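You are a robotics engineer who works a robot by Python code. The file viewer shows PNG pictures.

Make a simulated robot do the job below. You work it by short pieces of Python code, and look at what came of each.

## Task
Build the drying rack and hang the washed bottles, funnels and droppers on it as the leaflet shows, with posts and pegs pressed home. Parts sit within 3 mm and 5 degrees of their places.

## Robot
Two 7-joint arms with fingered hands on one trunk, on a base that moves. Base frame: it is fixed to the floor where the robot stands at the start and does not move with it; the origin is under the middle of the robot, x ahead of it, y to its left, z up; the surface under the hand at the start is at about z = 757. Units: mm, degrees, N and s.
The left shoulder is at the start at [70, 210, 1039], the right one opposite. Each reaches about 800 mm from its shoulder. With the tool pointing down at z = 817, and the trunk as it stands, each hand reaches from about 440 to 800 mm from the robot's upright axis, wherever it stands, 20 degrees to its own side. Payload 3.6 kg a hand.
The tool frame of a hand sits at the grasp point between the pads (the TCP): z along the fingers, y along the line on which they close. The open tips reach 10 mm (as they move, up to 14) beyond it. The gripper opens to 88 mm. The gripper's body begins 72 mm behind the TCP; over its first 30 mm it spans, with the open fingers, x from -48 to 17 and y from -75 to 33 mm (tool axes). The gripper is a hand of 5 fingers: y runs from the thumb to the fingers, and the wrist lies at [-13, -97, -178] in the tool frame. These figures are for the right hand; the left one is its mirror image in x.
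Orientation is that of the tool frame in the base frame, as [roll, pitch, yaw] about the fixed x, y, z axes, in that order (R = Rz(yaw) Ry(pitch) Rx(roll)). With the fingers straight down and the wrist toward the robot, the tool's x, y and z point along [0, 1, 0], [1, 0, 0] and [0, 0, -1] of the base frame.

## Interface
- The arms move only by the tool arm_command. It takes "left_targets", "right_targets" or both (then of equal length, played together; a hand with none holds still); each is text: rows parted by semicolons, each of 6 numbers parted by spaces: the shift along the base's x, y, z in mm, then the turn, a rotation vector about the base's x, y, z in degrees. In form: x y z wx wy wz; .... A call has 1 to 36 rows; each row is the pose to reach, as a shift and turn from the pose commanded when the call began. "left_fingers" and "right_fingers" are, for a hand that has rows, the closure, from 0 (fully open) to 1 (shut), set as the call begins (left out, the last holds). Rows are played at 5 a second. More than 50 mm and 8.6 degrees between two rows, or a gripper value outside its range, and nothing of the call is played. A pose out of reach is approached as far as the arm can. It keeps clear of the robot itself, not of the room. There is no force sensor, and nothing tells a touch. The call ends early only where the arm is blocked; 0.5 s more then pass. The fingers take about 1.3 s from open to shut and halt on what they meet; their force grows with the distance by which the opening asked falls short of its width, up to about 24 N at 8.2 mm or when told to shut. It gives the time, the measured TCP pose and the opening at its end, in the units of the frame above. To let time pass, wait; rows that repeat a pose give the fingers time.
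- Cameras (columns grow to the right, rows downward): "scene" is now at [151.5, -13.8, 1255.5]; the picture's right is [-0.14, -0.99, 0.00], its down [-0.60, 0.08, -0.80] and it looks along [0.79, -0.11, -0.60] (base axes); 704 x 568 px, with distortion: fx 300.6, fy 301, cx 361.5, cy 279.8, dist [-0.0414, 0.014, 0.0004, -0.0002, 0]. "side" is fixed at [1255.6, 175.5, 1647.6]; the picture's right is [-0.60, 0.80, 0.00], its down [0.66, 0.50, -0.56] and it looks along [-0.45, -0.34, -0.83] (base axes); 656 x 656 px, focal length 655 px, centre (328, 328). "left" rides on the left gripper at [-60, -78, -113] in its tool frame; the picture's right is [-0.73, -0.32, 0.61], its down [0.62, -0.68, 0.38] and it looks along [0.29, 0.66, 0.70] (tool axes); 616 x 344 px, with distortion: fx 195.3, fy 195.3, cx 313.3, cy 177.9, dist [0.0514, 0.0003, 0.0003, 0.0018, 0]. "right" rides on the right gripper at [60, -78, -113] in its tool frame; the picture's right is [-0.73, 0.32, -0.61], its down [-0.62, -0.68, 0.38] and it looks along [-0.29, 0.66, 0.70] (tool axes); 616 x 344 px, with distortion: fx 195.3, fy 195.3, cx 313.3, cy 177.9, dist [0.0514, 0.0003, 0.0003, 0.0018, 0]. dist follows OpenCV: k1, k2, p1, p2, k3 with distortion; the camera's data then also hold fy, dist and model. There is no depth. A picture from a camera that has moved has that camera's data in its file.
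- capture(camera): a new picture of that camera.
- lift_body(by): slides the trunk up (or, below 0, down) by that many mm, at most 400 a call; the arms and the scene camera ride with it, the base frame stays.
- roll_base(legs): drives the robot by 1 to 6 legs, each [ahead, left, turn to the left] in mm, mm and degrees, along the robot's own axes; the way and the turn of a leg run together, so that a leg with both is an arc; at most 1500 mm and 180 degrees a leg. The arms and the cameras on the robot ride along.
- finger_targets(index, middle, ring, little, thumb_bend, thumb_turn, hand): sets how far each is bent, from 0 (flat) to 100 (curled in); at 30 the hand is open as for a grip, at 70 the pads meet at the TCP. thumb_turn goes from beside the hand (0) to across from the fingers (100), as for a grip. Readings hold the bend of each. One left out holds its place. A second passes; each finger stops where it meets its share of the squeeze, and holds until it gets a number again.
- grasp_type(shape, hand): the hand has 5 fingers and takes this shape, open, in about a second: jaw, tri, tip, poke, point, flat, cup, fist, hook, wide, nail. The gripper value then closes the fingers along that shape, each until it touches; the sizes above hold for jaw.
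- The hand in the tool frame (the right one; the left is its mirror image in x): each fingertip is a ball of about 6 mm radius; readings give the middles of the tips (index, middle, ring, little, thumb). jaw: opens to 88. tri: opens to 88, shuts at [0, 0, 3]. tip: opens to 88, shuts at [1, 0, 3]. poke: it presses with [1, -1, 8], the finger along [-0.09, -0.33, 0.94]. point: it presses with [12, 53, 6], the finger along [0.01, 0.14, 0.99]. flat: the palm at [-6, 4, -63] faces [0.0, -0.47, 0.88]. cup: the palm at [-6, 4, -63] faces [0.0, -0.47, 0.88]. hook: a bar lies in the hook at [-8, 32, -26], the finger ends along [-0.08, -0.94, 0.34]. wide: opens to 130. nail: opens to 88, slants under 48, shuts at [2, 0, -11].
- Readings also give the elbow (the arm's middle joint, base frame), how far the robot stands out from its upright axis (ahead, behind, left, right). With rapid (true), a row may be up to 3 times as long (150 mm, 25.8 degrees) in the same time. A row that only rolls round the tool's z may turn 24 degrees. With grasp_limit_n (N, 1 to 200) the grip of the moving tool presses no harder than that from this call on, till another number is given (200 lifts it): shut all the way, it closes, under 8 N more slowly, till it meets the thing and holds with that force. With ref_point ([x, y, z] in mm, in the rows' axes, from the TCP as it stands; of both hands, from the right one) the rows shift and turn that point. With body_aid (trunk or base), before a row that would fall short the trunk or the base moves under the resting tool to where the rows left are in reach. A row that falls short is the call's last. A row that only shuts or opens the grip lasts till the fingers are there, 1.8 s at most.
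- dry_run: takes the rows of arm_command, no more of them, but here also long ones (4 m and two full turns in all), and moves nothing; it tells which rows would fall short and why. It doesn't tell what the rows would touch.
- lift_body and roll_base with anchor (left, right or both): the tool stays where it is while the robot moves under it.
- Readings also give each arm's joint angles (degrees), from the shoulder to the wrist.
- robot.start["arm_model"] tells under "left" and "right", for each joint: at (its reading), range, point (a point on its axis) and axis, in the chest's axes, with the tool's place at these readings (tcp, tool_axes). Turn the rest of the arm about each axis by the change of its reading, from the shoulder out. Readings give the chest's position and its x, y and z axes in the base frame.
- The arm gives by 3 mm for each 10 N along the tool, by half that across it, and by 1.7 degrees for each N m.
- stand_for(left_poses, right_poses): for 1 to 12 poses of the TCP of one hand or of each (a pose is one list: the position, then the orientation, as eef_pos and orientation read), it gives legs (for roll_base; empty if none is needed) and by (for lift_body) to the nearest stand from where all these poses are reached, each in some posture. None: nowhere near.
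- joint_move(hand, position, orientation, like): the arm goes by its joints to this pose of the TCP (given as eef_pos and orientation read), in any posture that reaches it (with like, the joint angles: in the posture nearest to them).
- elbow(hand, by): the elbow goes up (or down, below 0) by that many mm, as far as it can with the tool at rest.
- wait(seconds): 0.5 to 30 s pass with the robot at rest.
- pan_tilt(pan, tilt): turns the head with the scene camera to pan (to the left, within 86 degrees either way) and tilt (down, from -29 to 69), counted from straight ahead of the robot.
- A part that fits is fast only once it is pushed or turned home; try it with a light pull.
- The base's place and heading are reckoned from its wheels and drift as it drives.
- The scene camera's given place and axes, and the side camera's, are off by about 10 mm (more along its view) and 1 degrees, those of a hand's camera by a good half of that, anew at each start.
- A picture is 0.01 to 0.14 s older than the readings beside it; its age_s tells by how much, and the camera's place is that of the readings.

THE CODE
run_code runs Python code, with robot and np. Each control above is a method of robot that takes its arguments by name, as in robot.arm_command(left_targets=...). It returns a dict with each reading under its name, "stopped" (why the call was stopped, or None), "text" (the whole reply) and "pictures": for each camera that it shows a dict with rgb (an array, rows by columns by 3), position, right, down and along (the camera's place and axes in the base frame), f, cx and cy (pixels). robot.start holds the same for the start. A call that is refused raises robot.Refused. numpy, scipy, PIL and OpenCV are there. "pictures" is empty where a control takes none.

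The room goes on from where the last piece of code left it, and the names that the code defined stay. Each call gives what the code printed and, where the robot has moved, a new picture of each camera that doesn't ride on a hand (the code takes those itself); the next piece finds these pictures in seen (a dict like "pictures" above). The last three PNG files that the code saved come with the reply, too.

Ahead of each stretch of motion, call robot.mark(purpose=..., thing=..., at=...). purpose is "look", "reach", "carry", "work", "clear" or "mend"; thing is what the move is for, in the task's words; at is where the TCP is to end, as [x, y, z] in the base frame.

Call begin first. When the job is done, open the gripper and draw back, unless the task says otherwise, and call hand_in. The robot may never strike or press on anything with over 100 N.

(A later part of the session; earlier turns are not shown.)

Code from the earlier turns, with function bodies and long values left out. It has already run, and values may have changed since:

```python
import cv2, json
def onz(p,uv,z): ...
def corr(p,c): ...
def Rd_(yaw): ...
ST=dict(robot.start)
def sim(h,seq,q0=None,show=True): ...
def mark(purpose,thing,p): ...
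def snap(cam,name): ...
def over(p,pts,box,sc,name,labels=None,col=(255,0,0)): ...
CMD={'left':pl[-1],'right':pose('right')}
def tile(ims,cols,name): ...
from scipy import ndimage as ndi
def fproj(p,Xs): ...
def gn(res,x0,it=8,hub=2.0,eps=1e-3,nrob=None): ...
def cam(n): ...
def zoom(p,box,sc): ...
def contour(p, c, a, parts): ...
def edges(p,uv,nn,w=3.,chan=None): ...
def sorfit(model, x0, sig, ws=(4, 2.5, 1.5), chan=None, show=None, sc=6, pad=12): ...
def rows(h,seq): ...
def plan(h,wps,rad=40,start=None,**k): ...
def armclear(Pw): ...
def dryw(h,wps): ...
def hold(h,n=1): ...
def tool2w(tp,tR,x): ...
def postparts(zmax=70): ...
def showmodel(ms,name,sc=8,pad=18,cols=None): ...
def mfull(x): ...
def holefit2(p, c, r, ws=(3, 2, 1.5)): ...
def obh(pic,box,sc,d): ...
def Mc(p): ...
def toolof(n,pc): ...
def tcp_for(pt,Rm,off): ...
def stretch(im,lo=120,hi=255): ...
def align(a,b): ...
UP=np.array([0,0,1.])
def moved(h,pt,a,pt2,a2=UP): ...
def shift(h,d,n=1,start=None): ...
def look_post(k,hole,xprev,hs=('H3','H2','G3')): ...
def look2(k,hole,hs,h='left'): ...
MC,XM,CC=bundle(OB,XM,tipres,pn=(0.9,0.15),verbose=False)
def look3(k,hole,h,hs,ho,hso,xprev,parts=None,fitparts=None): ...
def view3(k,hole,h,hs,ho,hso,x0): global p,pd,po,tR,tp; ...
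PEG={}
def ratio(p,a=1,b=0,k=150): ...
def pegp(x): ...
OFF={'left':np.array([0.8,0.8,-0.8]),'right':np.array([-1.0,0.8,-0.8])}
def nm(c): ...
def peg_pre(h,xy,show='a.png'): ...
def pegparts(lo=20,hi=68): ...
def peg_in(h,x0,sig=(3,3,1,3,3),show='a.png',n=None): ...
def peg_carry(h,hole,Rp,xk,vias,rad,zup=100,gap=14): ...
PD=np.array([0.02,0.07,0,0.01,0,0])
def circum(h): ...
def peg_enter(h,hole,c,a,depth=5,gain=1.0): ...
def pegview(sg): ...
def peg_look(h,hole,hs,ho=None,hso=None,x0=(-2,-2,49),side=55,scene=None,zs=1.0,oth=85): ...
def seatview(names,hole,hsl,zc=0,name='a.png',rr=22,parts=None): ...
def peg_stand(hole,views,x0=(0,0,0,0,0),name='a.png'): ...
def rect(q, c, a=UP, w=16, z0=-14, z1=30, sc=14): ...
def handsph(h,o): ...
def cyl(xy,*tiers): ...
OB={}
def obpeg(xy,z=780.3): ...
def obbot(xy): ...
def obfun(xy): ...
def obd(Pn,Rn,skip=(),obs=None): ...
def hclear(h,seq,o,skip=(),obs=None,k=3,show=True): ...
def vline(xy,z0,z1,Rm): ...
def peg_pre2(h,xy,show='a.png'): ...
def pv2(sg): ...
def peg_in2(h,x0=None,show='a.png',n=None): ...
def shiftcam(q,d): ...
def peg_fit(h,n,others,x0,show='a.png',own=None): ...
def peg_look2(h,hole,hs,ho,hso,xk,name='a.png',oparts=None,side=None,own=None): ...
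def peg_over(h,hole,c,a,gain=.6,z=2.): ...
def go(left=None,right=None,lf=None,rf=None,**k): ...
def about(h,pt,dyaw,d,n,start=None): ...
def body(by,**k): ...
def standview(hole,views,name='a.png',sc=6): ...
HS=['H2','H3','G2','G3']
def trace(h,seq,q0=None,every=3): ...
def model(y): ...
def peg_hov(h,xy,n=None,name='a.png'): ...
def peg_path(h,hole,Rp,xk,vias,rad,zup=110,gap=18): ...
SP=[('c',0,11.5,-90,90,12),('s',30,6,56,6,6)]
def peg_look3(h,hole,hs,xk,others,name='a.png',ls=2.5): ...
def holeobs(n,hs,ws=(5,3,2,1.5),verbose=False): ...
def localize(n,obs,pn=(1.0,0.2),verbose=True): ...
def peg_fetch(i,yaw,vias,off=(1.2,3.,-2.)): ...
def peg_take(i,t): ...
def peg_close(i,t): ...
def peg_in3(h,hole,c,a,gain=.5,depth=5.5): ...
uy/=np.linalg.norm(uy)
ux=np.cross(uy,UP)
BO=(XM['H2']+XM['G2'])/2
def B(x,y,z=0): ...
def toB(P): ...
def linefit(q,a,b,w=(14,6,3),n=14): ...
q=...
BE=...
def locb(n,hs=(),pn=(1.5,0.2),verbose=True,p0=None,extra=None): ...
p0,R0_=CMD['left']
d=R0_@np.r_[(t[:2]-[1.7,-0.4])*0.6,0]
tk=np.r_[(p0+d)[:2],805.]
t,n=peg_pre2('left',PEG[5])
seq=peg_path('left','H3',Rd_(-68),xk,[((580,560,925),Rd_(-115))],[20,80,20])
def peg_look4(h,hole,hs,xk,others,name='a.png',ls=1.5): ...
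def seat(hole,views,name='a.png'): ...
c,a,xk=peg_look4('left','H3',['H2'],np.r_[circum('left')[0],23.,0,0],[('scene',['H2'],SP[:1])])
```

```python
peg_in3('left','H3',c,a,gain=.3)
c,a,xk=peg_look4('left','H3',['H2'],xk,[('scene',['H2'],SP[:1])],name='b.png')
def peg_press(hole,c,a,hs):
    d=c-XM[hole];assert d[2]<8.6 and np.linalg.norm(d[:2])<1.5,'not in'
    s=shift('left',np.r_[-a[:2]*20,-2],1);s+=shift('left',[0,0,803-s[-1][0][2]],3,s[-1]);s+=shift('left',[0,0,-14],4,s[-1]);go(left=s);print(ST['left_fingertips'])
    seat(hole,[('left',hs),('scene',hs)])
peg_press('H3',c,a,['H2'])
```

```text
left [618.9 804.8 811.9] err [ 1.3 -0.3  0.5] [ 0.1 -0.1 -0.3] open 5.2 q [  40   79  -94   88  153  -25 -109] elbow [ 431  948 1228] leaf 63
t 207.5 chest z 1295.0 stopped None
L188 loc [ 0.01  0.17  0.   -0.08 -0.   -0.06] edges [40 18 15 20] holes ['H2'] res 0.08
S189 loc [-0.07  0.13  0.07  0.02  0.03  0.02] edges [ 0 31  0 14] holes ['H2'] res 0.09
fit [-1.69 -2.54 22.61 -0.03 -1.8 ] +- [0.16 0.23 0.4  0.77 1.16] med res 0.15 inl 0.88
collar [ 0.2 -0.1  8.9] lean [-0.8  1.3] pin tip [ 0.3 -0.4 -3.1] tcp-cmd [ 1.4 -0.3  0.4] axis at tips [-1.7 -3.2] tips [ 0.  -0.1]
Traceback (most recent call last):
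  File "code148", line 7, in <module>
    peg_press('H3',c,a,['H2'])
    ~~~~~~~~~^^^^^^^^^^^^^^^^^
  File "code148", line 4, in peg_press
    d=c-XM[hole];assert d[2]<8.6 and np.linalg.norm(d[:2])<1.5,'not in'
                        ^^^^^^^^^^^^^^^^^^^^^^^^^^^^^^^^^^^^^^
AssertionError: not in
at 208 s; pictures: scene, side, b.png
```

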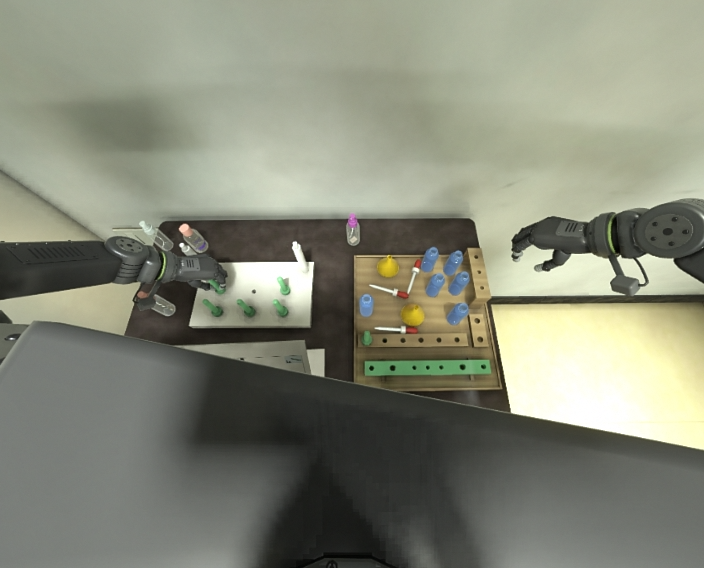

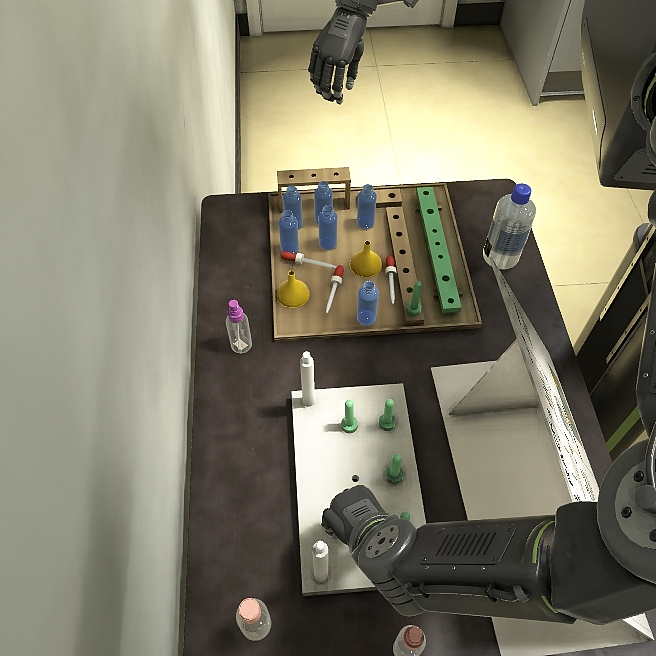

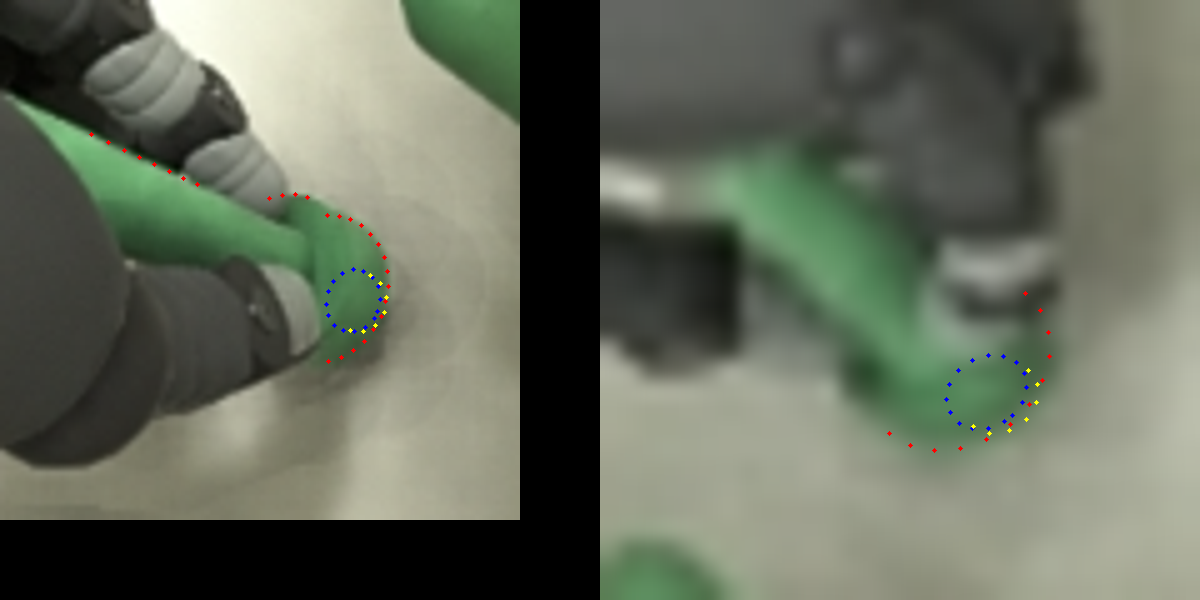

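```python
s=shift('left',[-1.6,1.3,0],1);s+=shift('left',[0,0,-5.5],3,s[-1]);go(left=s)
c,a,xk=peg_look4('left','H3',['H2'],xk,[('scene',['H2'],SP[:1])],name='b.png')
def peg_press(hole,c,a,hs,lim=7):
    d=c-XM[hole];assert d[2]<lim and np.linalg.norm(d[:2])<1.5,'not in'
    z0=CMD['left'][0][2];n=int(np.ceil((z0-789)/3.2));s=shift('left',np.r_[-a[:2]*15,789-z0],n);go(left=s);print(ST['left_fingertips'])
    seat(hole,[('left',hs),('scene',hs)])
peg_press('H3',c,a,['H2'])
```

```text
left [616.7 807.8 805.9] err [ 0.7  1.5 -0. ] [ 0.1 -0.1 -0.3] open 5.5 q [  32   78  -86   87  151  -26 -109] elbow [ 427  943 1225] leaf 59
t 208.6 chest z 1298.0 stopped None
L190 loc [ 0.39  0.62 -0.7  -0.1  -0.01 -0.1 ] edges [40 18 15 20] holes ['H2'] res 0.09
S191 loc [-0.05  0.15 -0.12  0.01  0.02 -0.02] edges [ 0 32  0 12] holes ['H2'] res 0.08
fit [-0.73  1.79 21.18 -0.77 -1.57] +- [0.17 0.24 0.41 0.76 1.18] med res 0.13 inl 0.93
collar [-0.1 -0.   4.4] lean [-1.4  0.8] pin tip [ 0.2 -0.2 -7.6] tcp-cmd [0.2 2.2 0. ] axis at tips [-1.   1.3] tips [ 0.  -0.1]
left [617.1 804.3 798.2] err [ 0.8 -1.8  9.2] [-0.2 -0.2 -0.2] open 7.5 q [  24   77  -77   84  148  -27 -107] elbow [ 421  940 1210] leaf 51
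t 210.2 chest z 1295.0 stopped None
[[-4.9, 6.3, 1.4], [9.2, 4.0, 2.3], [24.2, 2.1, 1.0], [36.1, 3.7, -9.9], [0.6, -11.1, 2.0]]
L192 loc [ 0.23 -0.23 -0.34 -0.09 -0.07 -0.01] edges [37 17 11 15] holes ['H2'] res 0.05
elev 54.1 az 149 d 153
S193 loc [-0.17  0.01  0.02  0.    0.02  0.08] edges [ 0 31  0 12] holes ['H2'] res 0.06
elev 56.8 az -129 d 827
at 210 s; pictures: scene, side, b.png, a.png
```

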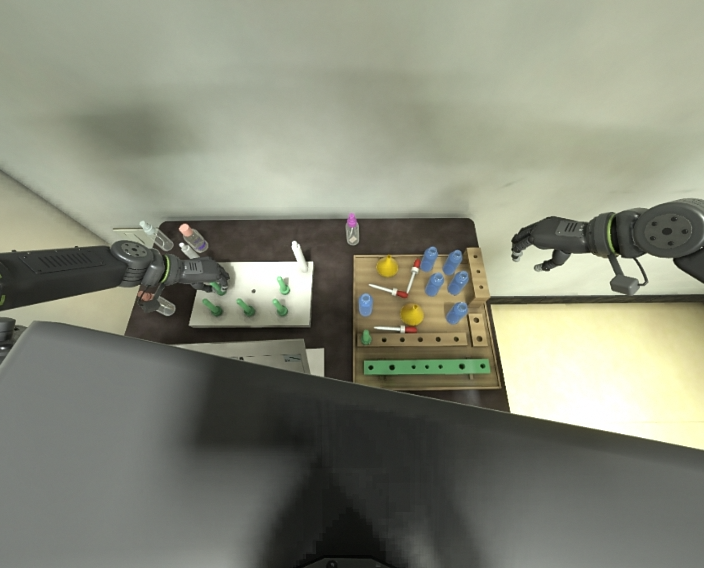

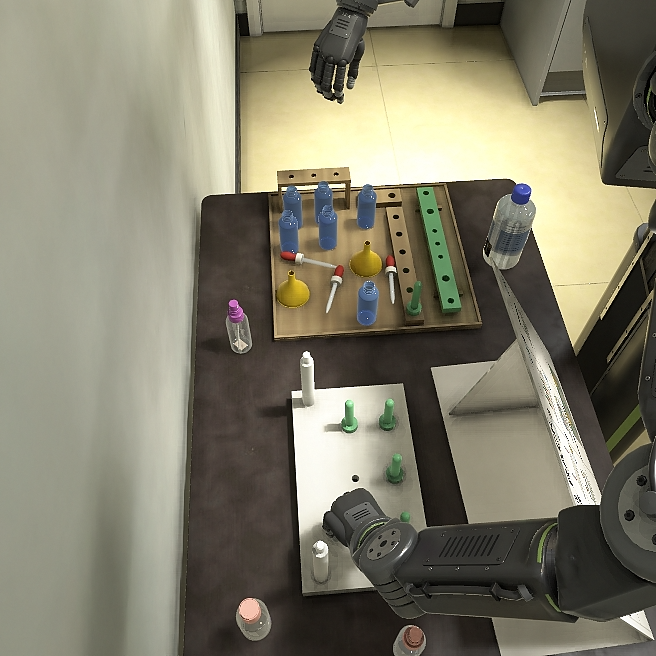

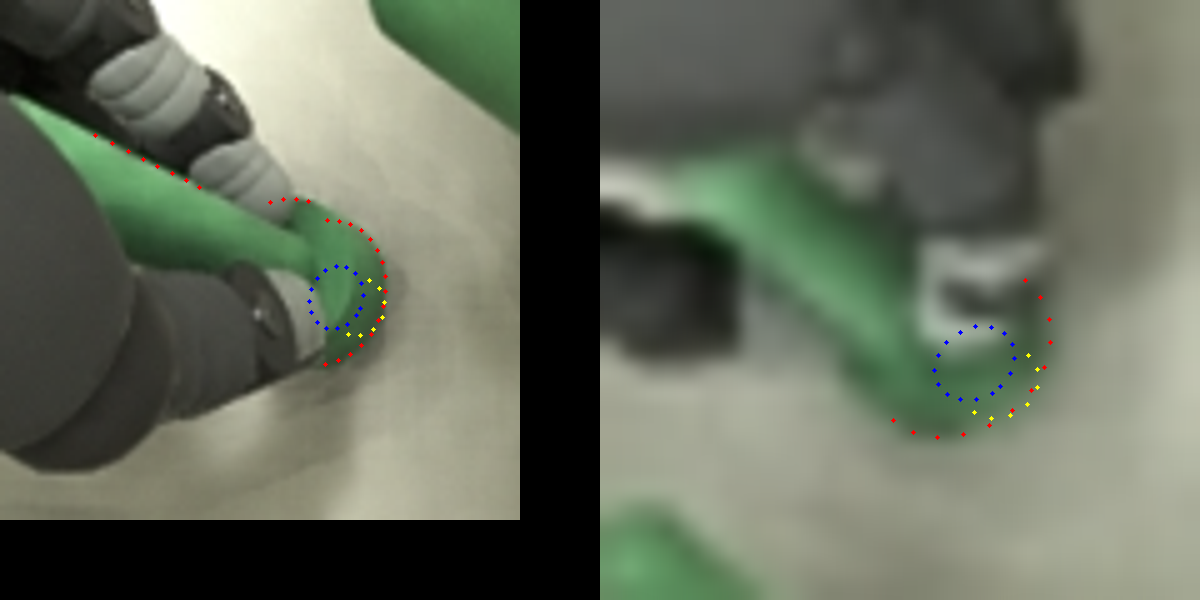

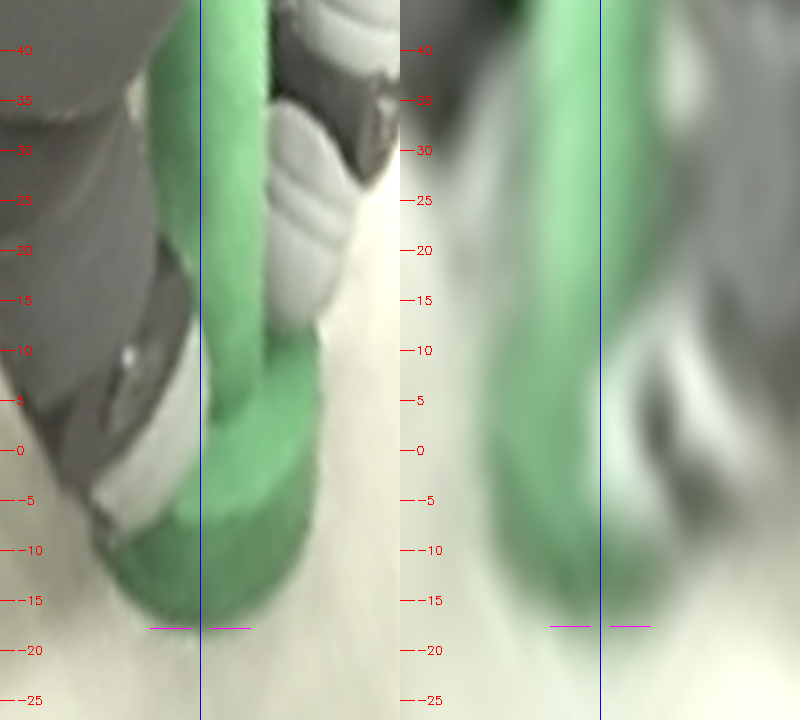

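```python
go(left=shift('left',[0,0,24],5));print(ST['left_fingertips'])
seat('H3',[('left',['H2']),('scene',['H2'])])
OB['H3']=obpeg(XM['H3'])
seq,tk=peg_fetch(6,-150,[((590,600,915),Rd_(-110))],off=(0.,2.3,-2.5))
```

```text
left [617.4 806.3 808.4] err [ 1.1  0.1 -4.6] [ 0.2  0.2 -0.3] open 3.5 q [  24   79  -77   88  145  -26 -104] elbow [ 421  946 1219] leaf 55
t 211.7 chest z 1294.0 stopped None
[[-4.9, 9.0, 4.6], [9.1, 5.6, 3.3], [23.7, 1.4, -0.2], [36.6, 2.8, -9.7], [-1.5, -10.5, 2.0]]
L194 loc [ 0.36  0.35 -0.25 -0.05  0.01 -0.04] edges [40 17 15 20] holes ['H2'] res 0.07
elev 56.3 az 148 d 163
S195 loc [-0.11  0.21  0.08  0.04  0.02 -0.05] edges [ 0 31  0 13] holes ['H2'] res 0.09
elev 57.1 az -129 d 823
left n 20 fails [] clear arm/hand/water/wall [ 37.  72. 126. 169.] q [ 41.  29. -87.  96.  82. -64. -81.] elbow [ 529.  751. 1081.]
left clear k6:8 H3:8 P2:18 rail:23 b6:23
DRY: every row is in reach
at 212 s; pictures: scene, side, a.png
```

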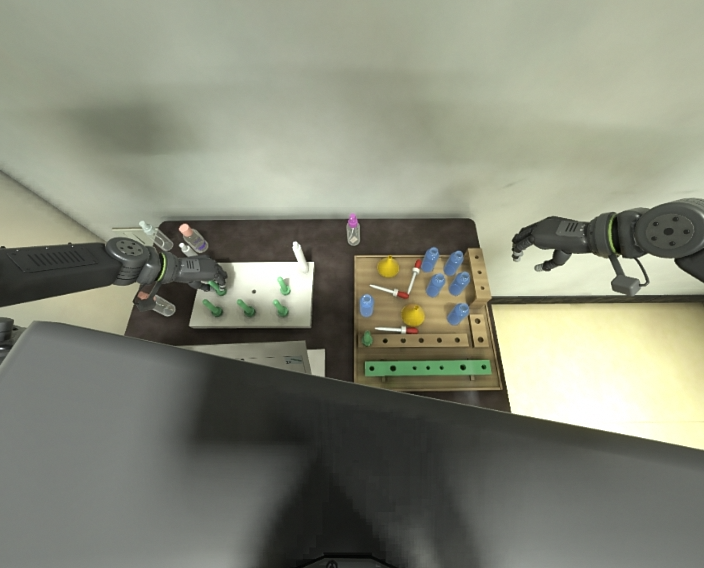

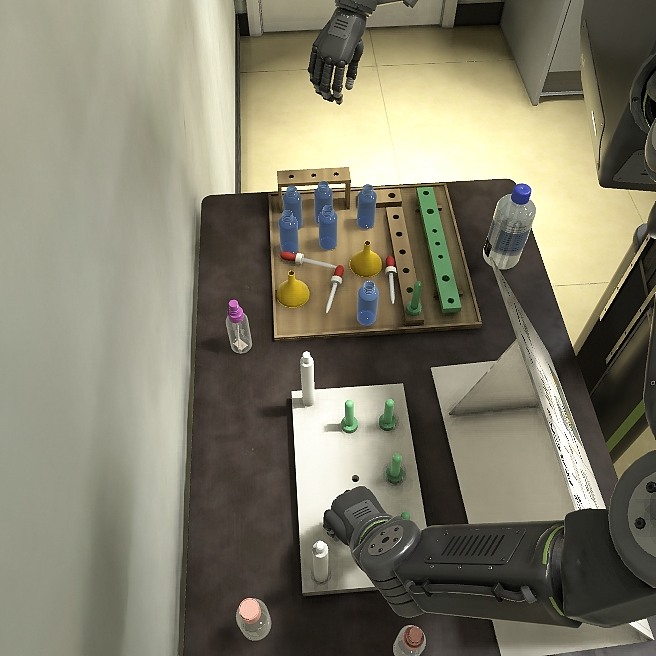

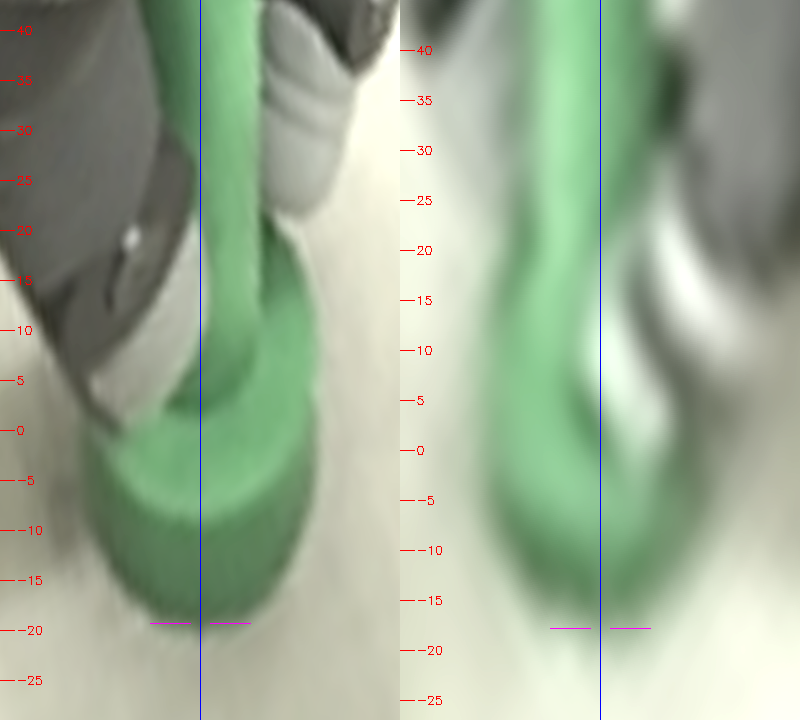

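```python
mark('clear','peg',CMD['left'][0]+[0,0,90])
go(left=hold('left',1),lf=0.66)
mark('reach','peg',tk)
go(left=seq)
t=peg_hov('left',PEG[6]);sim('left',shift('left',[0,0,-68],4))
```

```text
left [616.5 804.7 810.8] err [ 0.2 -1.4 -2.2] [ 0.2  0.1 -0.3] open 28.7 q [  25   80  -77   88  145  -26 -104] elbow [ 420  947 1224] leaf 57
t 213.2 chest z 1294.0 stopped None
left [494.9 444.4 872. ] err [ 0.5  0.8 -1.5] [-0.1 -0.1  0. ] open 29.1 q [ 48  33 -89 108  86 -66 -73] elbow [ 552  765 1119] leaf 77
t 217.7 chest z 1297.0 stopped None
fit [495.35 444.73 778.7 ] +- [0.15 0.31 0.45] med res 0.27 inl 0.91
peg in tool [-0.  -0.6 -0. ] map offset [ 0.4 -1. ] z 778.6978310682994
left n 4 fails [] clear arm/hand/water/wall [ 50.  85. 126. 212.] q [ 43.  29. -91.  95.  84. -61. -82.] elbow [ 537.  749. 1092.]
at 218 s; pictures: scene, side, a.png
```

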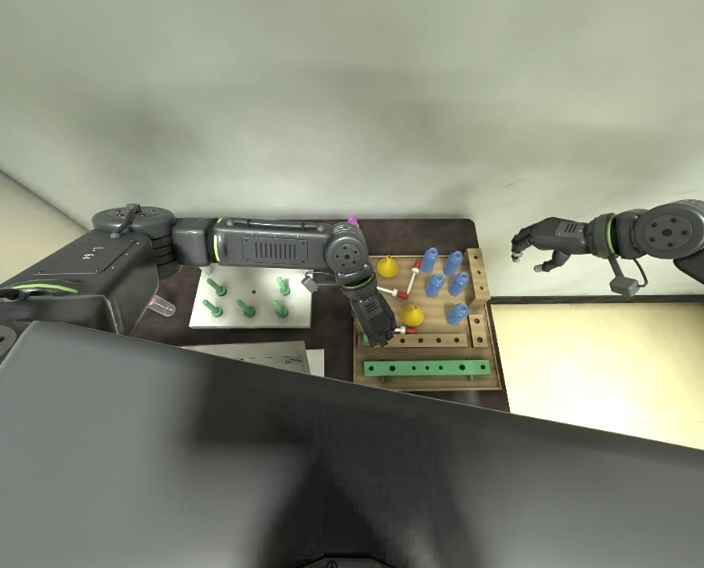

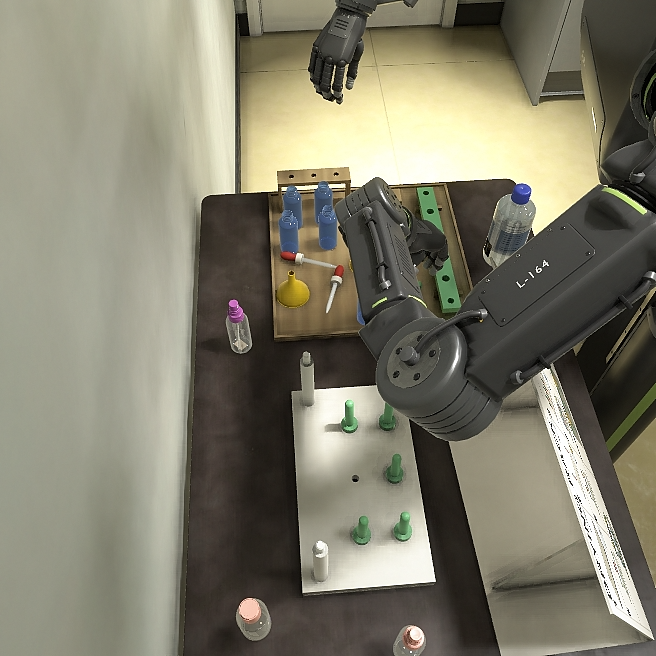

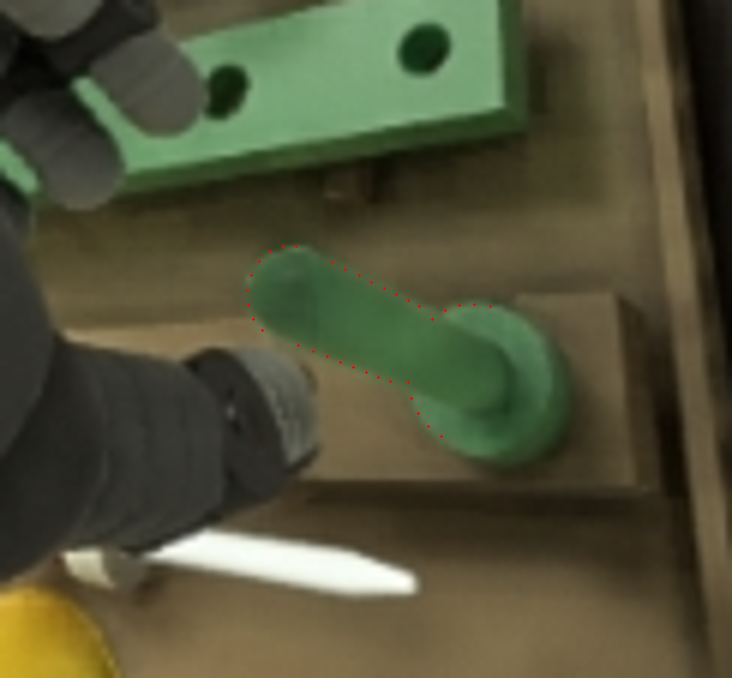

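```python
p0,R0_=CMD['left'];d=R0_@np.r_[(t[:2]-[1.7,-0.4])*0.6,0];tk=np.r_[(p0+d)[:2],805.]
go(left=plan('left',[(p0+d+[0,0,-15],R0_),(tk,R0_)],rad=8,vend=(14,15)))
t,n=peg_pre2('left',PEG[6]);assert np.abs(t[:2]).max()<7
xk=peg_close(6,t)
OFF['left']=np.array([0,1.2,-2.])
seq=peg_path('left','H2',Rd_(-85),xk,[((575,580,925),Rd_(-115))],[20,80,20])
```

```text
left [493.5 445.6 802.8] err [-0.5  1.  -2.2] [-0.1 -0.1  0. ] open 29.1 q [ 43  30 -91  96  84 -61 -82] elbow [ 535  750 1090] leaf 48
t 219.1 chest z 1297.0 stopped None
fit [495.69 444.52 780.06] +- [0.2  0.39 0.65] med res 0.15 inl 0.94
peg in tool [ 2.  -1.4  0. ] offset [ 0.7 -1.2] collar bottom in tool 22.7402497329183
left [494.  445.7 802.7] err [ 0.   1.1 -2.3] [-0.1 -0.1  0. ] open 4.0 q [ 43  30 -90  95  84 -61 -82] elbow [ 535  750 1090] leaf 48
t 220.9 chest z 1297.0 stopped None
[[-4.8, 8.4, 3.1], [9.9, 6.1, 3.3], [22.3, 0.7, 0.6], [36.3, 2.4, -9.5], [0.2, -10.0, 1.9]] (array([1.4, 0.2]), np.float64(10.295153716885718))
left n 23 fails [] clear arm/hand/water/wall [ 49.  72. 126. 172.] q [ 28.  69. -77.  87. 124. -32. -95.] elbow [ 444.  920. 1180.]
left clear G3:22 b6:25 P2:26 H3:28
DRY: every row is in reach
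peg clear [(31, 'H1'), (33, 'G2'), (35, 'd1')]
at 221 s; pictures: scene, side, a.png
```

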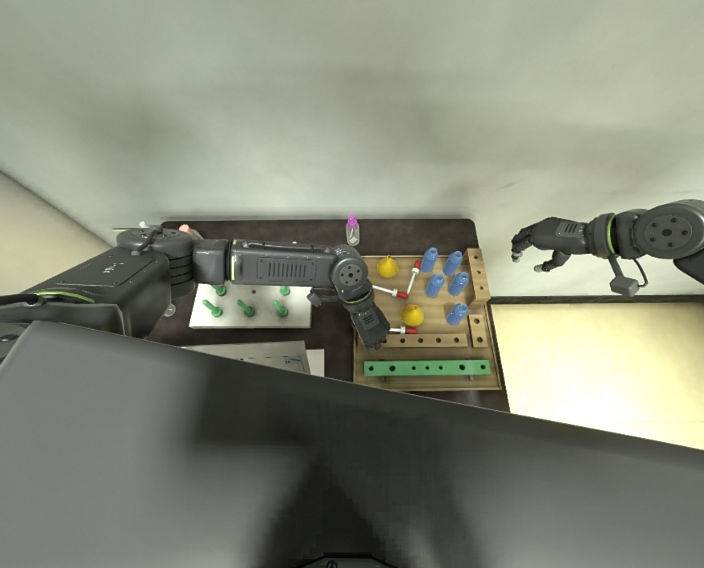

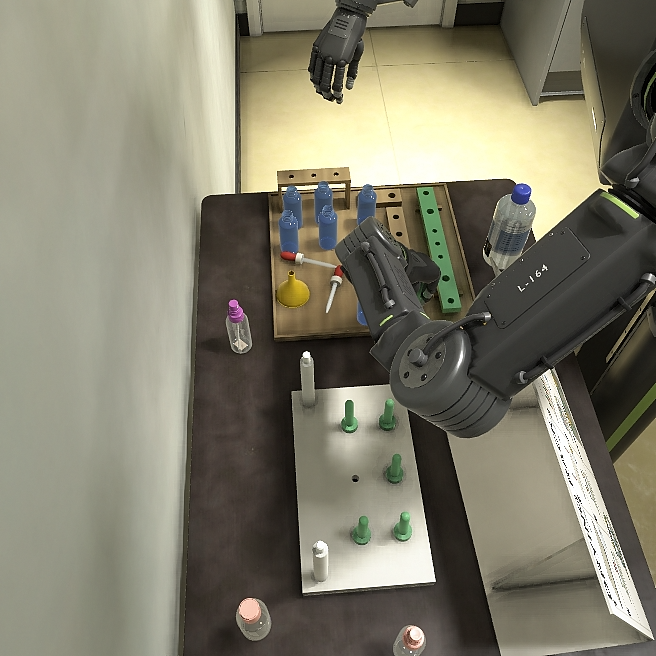

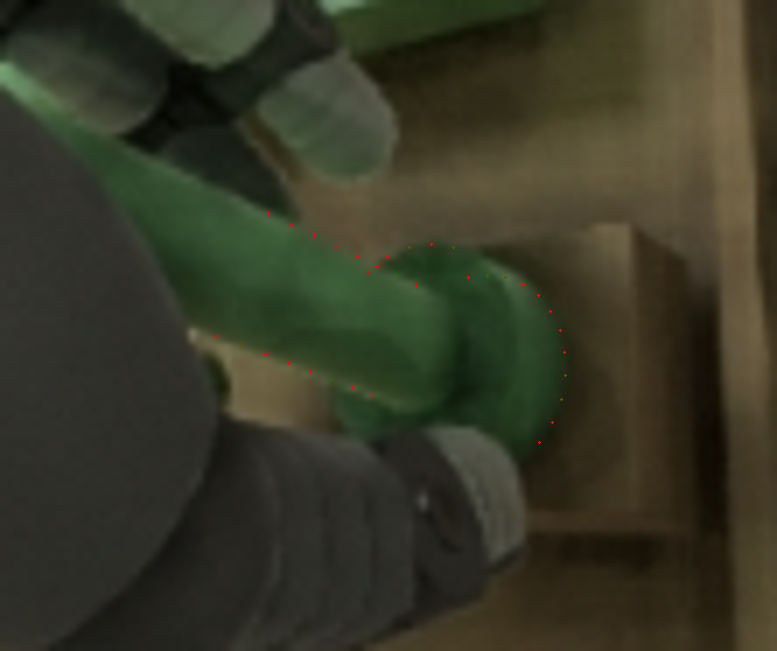

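```python
mark('carry','peg',XM['H2']+[0,0,23])
go(left=seq)
c,a,xk=peg_look4('left','H2',[],np.r_[circum('left')[0],23.,0,0],[('scene',[],SP[:1])])
```

```text
left [614.9 726.3 821.2] err [-0.4  0.7 -2.6] [-0.2  0.1  0.1] open 2.9 q [ 32  74 -79  95 122 -32 -90] elbow [ 441  933 1204] leaf 73
t 226.2 chest z 1296.0 stopped None
L198 loc [ 0.55 -0.02 -0.97 -0.09 -0.12 -0.1 ] edges [32  9 13  0] holes [] res 0.07
S199 loc [-0.04  0.2  -0.01  0.04  0.02 -0.04] edges [ 0 20  0 18] holes [] res 0.11
fit [ 1.05 -0.96 22.67  0.7   0.15] +- [0.18 0.24 0.44 0.78 1.16] med res 0.12 inl 0.95
collar [-2.   1.2 18.4] lean [0.8 0.1] pin tip [-2.2  1.2  6.4] tcp-cmd [-1.5  1.3 -2.4] axis at tips [ 1.3 -0.9] tips [ 1.7 -0.8]
at 226 s; pictures: scene, side, a.png
```

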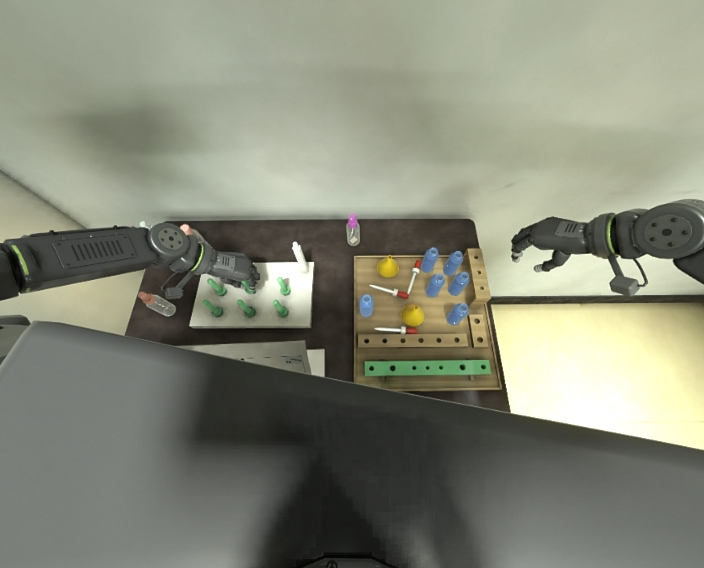

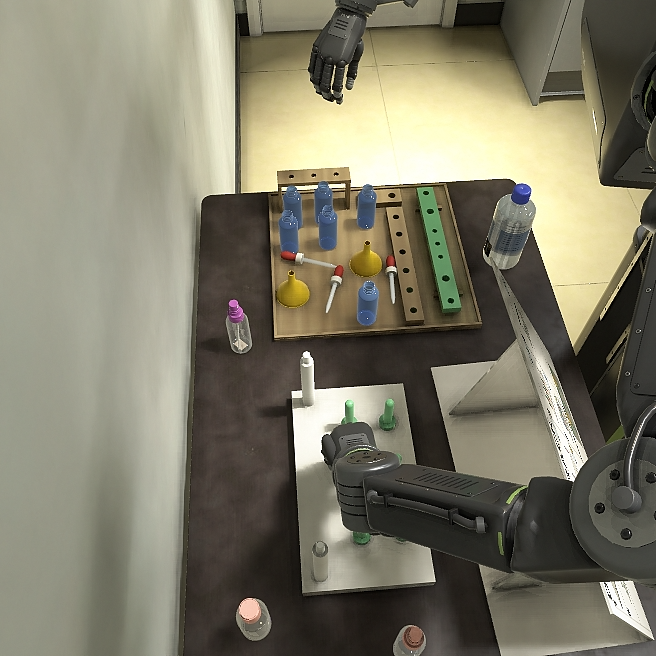

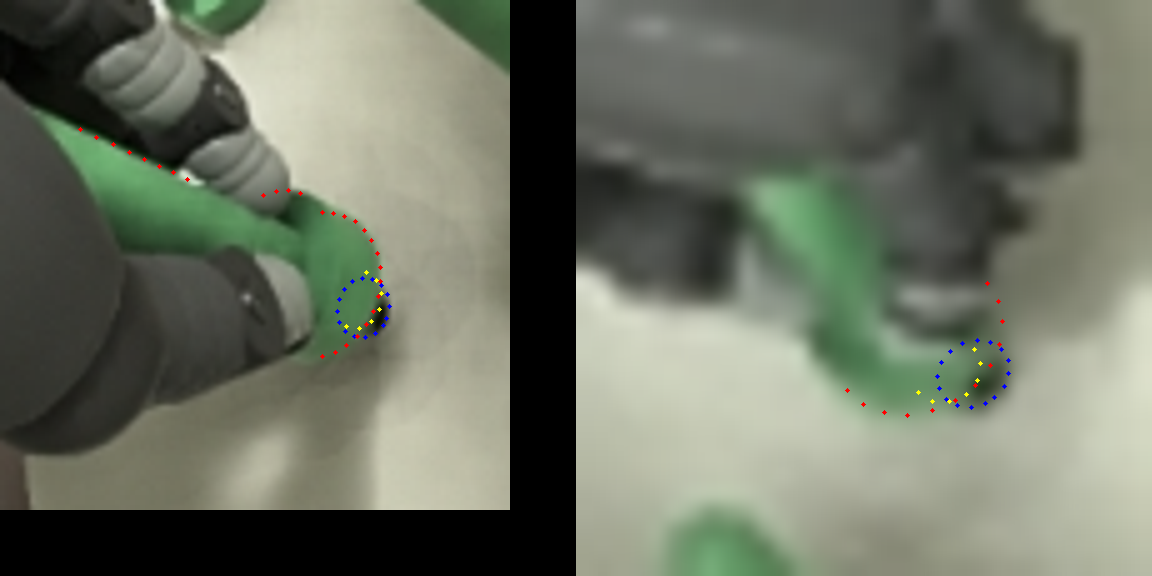

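```python
mark('work','peg',XM['H2']+[0,0,21])
go(left=shift('left',[1.4,-0.6,-4.6],2))
c,a,xk=peg_look4('left','H2',[],xk,[('scene',[],SP[:1])],name='b.png')
d=(c-12*a-XM['H2']);assert np.abs(d[:2]).max()<2
s=shift('left',np.r_[-d[:2]*.7,-.7],1);s+=shift('left',[0,0,-9],4,s[-1]);go(left=s)
c,a,xk=peg_look4('left','H2',[],xk,[('scene',[],SP[:1])],name='c.png')
peg_press('H2',c,a,[],lim=7.5)
```

```text
left [616.6 726.8 816.5] err [-0.1  1.8 -2.7] [-0.1  0.1 -0.1] open 2.9 q [ 32  73 -79  94 122 -32 -91] elbow [ 444  930 1198] leaf 71
t 226.9 chest z 1296.0 stopped None
L200 loc [ 0.64  0.61  0.39 -0.06 -0.08 -0.05] edges [31  8 12  0] holes [] res 0.06
S201 loc [ 0.08  0.31  0.06  0.07 -0.   -0.28] edges [ 0 21  0 19] holes [] res 0.16
fit [ 0.27 -0.48 22.19  0.53 -0.36] +- [0.18 0.24 0.43 0.78 1.14] med res 0.12 inl 0.93
collar [-0.2  0.9 13. ] lean [0.6 0.5] pin tip [-0.3  0.8  1. ] tcp-cmd [-0.3  2.1 -3.7] axis at tips [ 0.4 -0.6] tips [ 1.7 -0.8]
left [616.7 725.9 811.6] err [-0.3  1.5  2.1] [-0.1 -0.   0.1] open 4.6 q [ 31  72 -78  92 122 -32 -92] elbow [ 443  931 1194] leaf 69
t 228.1 chest z 1296.0 stopped None
L202 loc [-0.1   1.83 -0.23  0.02 -0.06 -0.18] edges [31  9 12  0] holes [] res 0.07
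S203 loc [-0.1   0.07 -0.05  0.08 -0.01 -0.11] edges [ 0 19  0 20] holes [] res 0.10
fit [-0.34  0.64 20.9  -1.07  1.41] +- [0.19 0.27 0.49 0.72 1.2 ] med res 0.09 inl 0.95
collar [0.6 0.1 9.8] lean [-1.  -1.5] pin tip [ 0.9  0.5 -2.2] tcp-cmd [0.7 3.  1.5] axis at tips [-0.7  1.1] tips [1.8 0. ]
Traceback (most recent call last):
  File "code154", line 7, in <module>
    peg_press('H2',c,a,[],lim=7.5)
    ~~~~~~~~~^^^^^^^^^^^^^^^^^^^^^
  File "code149", line 4, in peg_press
    d=c-XM[hole];assert d[2]<lim and np.linalg.norm(d[:2])<1.5,'not in'
                        ^^^^^^^^^^^^^^^^^^^^^^^^^^^^^^^^^^^^^^
AssertionError: not in
at 228 s; pictures: scene, side, b.png, c.png
```

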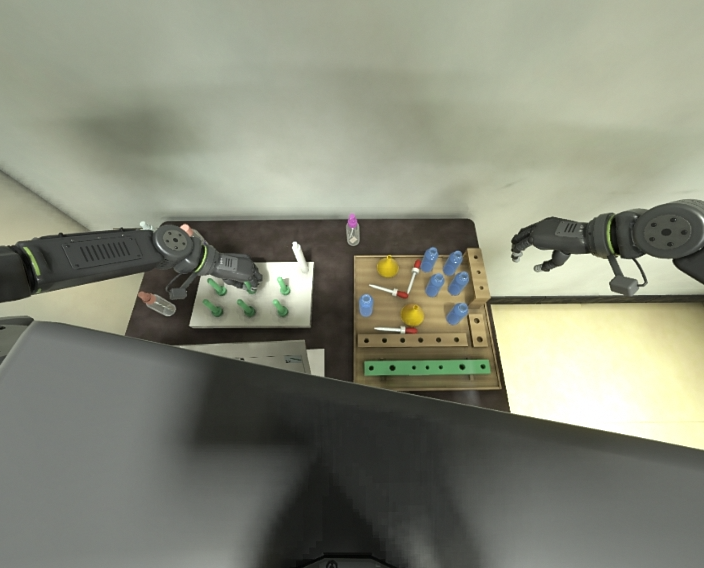

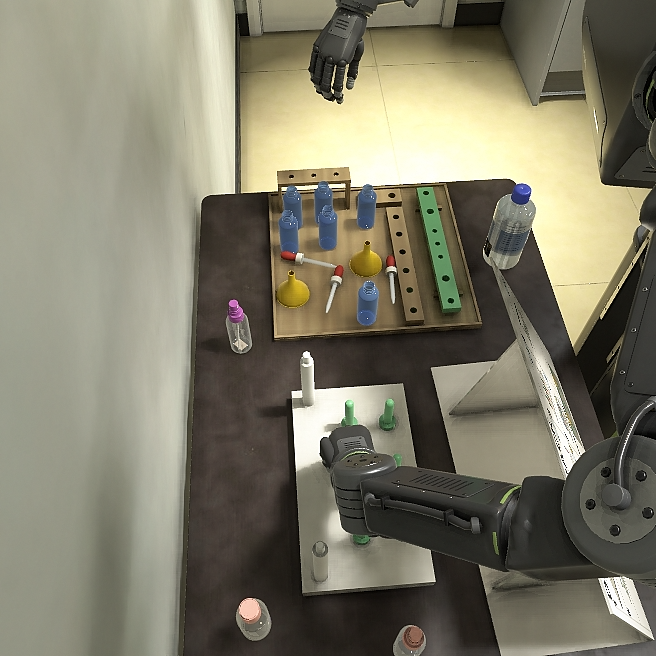

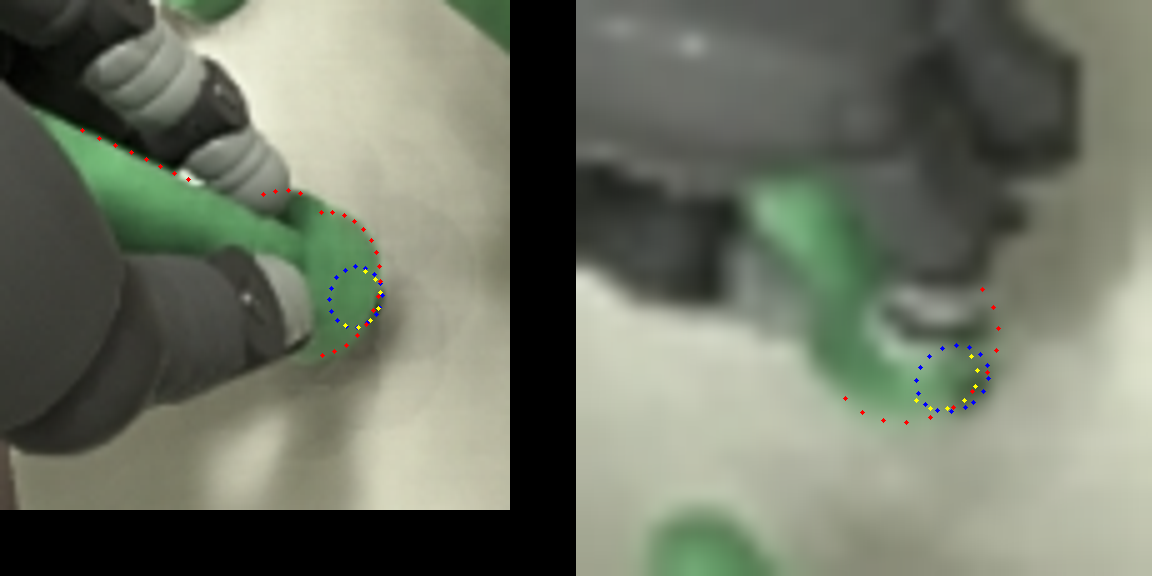

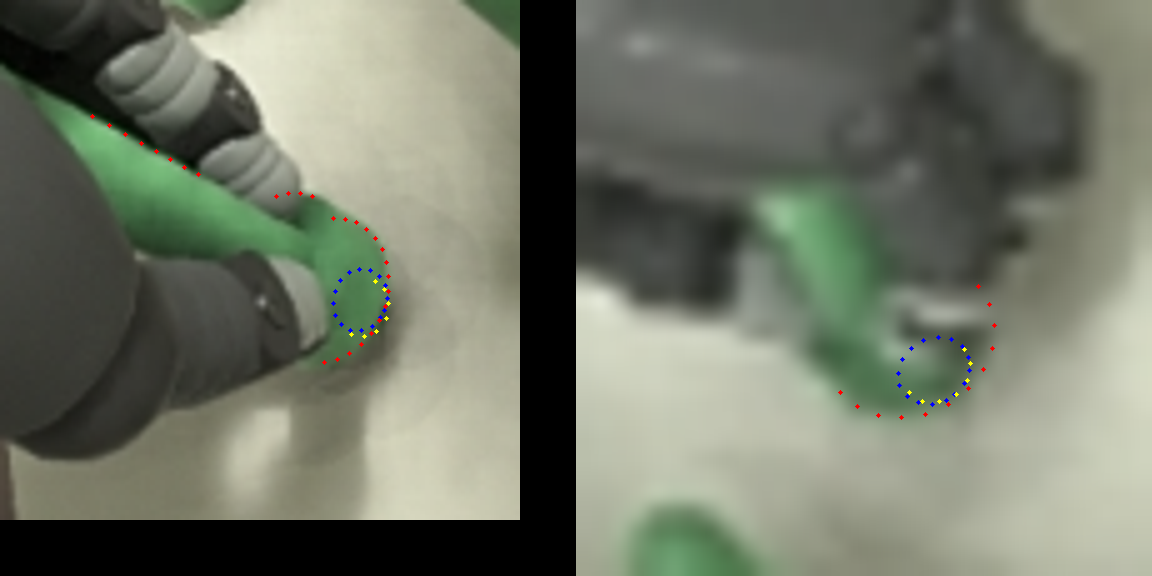

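```python
mark('mend','peg',XM['H2']+[0,0,28])
s=shift('left',[0,0,5.5],2);s+=shift('left',[-1.1,-1.0,0.5],2,s[-1]);go(left=s)
c,a,xk=peg_look4('left','H2',[],xk,[('scene',[],SP[:1])],name='b.png')
```

```text
left [616.6 724.8 813.8] err [ 0.8  1.4 -1.7] [-0.1  0.1  0.1] open 4.3 q [ 31  73 -79  93 122 -32 -91] elbow [ 443  929 1198] leaf 68
t 229.0 chest z 1296.0 stopped None
L204 loc [-0.4   0.5  -0.44  0.02 -0.01 -0.07] edges [31  9 12  0] holes [] res 0.05
S205 loc [-0.1   0.09 -0.05  0.07 -0.   -0.12] edges [ 0 20  0 21] holes [] res 0.09
fit [-0.41 -2.5  21.77 -2.13  0.41] +- [0.19 0.27 0.48 0.71 1.19] med res 0.08 inl 0.93
collar [-0.4  1.1 12. ] lean [-2.  -0.5] pin tip [0.1 1.2 0. ] tcp-cmd [ 1.2  1.9 -1.4] axis at tips [-1.1 -2.4] tips [ 1.7 -0.6]
at 229 s; pictures: scene, side, b.png
```

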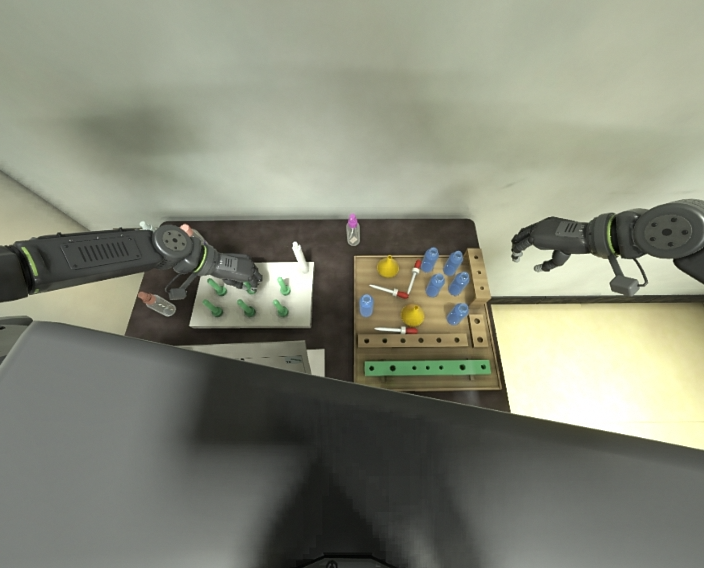

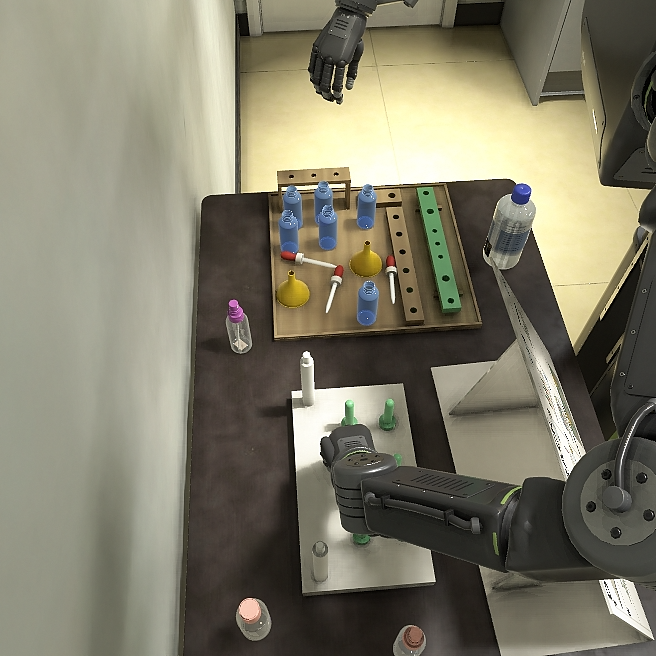

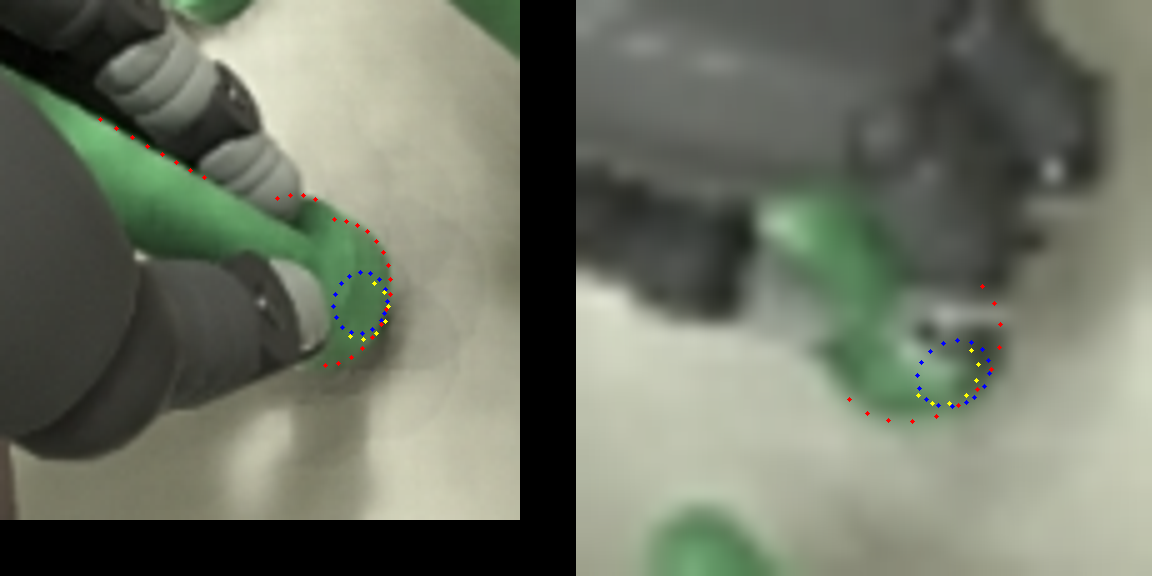

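```python
go(left=shift('left',[0,0,1.8],1))
c,a,xk=peg_look4('left','H2',[],np.r_[0.5,-1,21.8,-1,.5],[('scene',[],SP[:1]+[('s',36,6,50,6,5)])],name='b.png')
```

```text
left [615.8 725.7 814. ] err [-0.1  2.2 -3.3] [-0.1  0.1  0.1] open 4.3 q [ 31  73 -78  94 122 -32 -91] elbow [ 441  932 1201] leaf 69
t 229.4 chest z 1296.0 stopped None
L206 loc [ 0.06  1.04 -0.31  0.04 -0.06 -0.06] edges [31  9 13  0] holes [] res 0.05
S207 loc [-0.07  0.11 -0.03  0.07 -0.01 -0.14] edges [ 0 19  0 19] holes [] res 0.13
fit [ 0.15 -0.17 21.43 -0.95  1.11] +- [0.18 0.26 0.43 0.33 0.5 ] med res 0.14 inl 0.80
collar [-0.5  0.2 11.9] lean [-0.8 -1.2] pin tip [-0.3  0.5 -0.1] tcp-cmd [ 0.3  3.3 -3.7] axis at tips [-0.2  0.2] tips [ 1.3 -0. ]
at 229 s; pictures: scene, side, b.png
```

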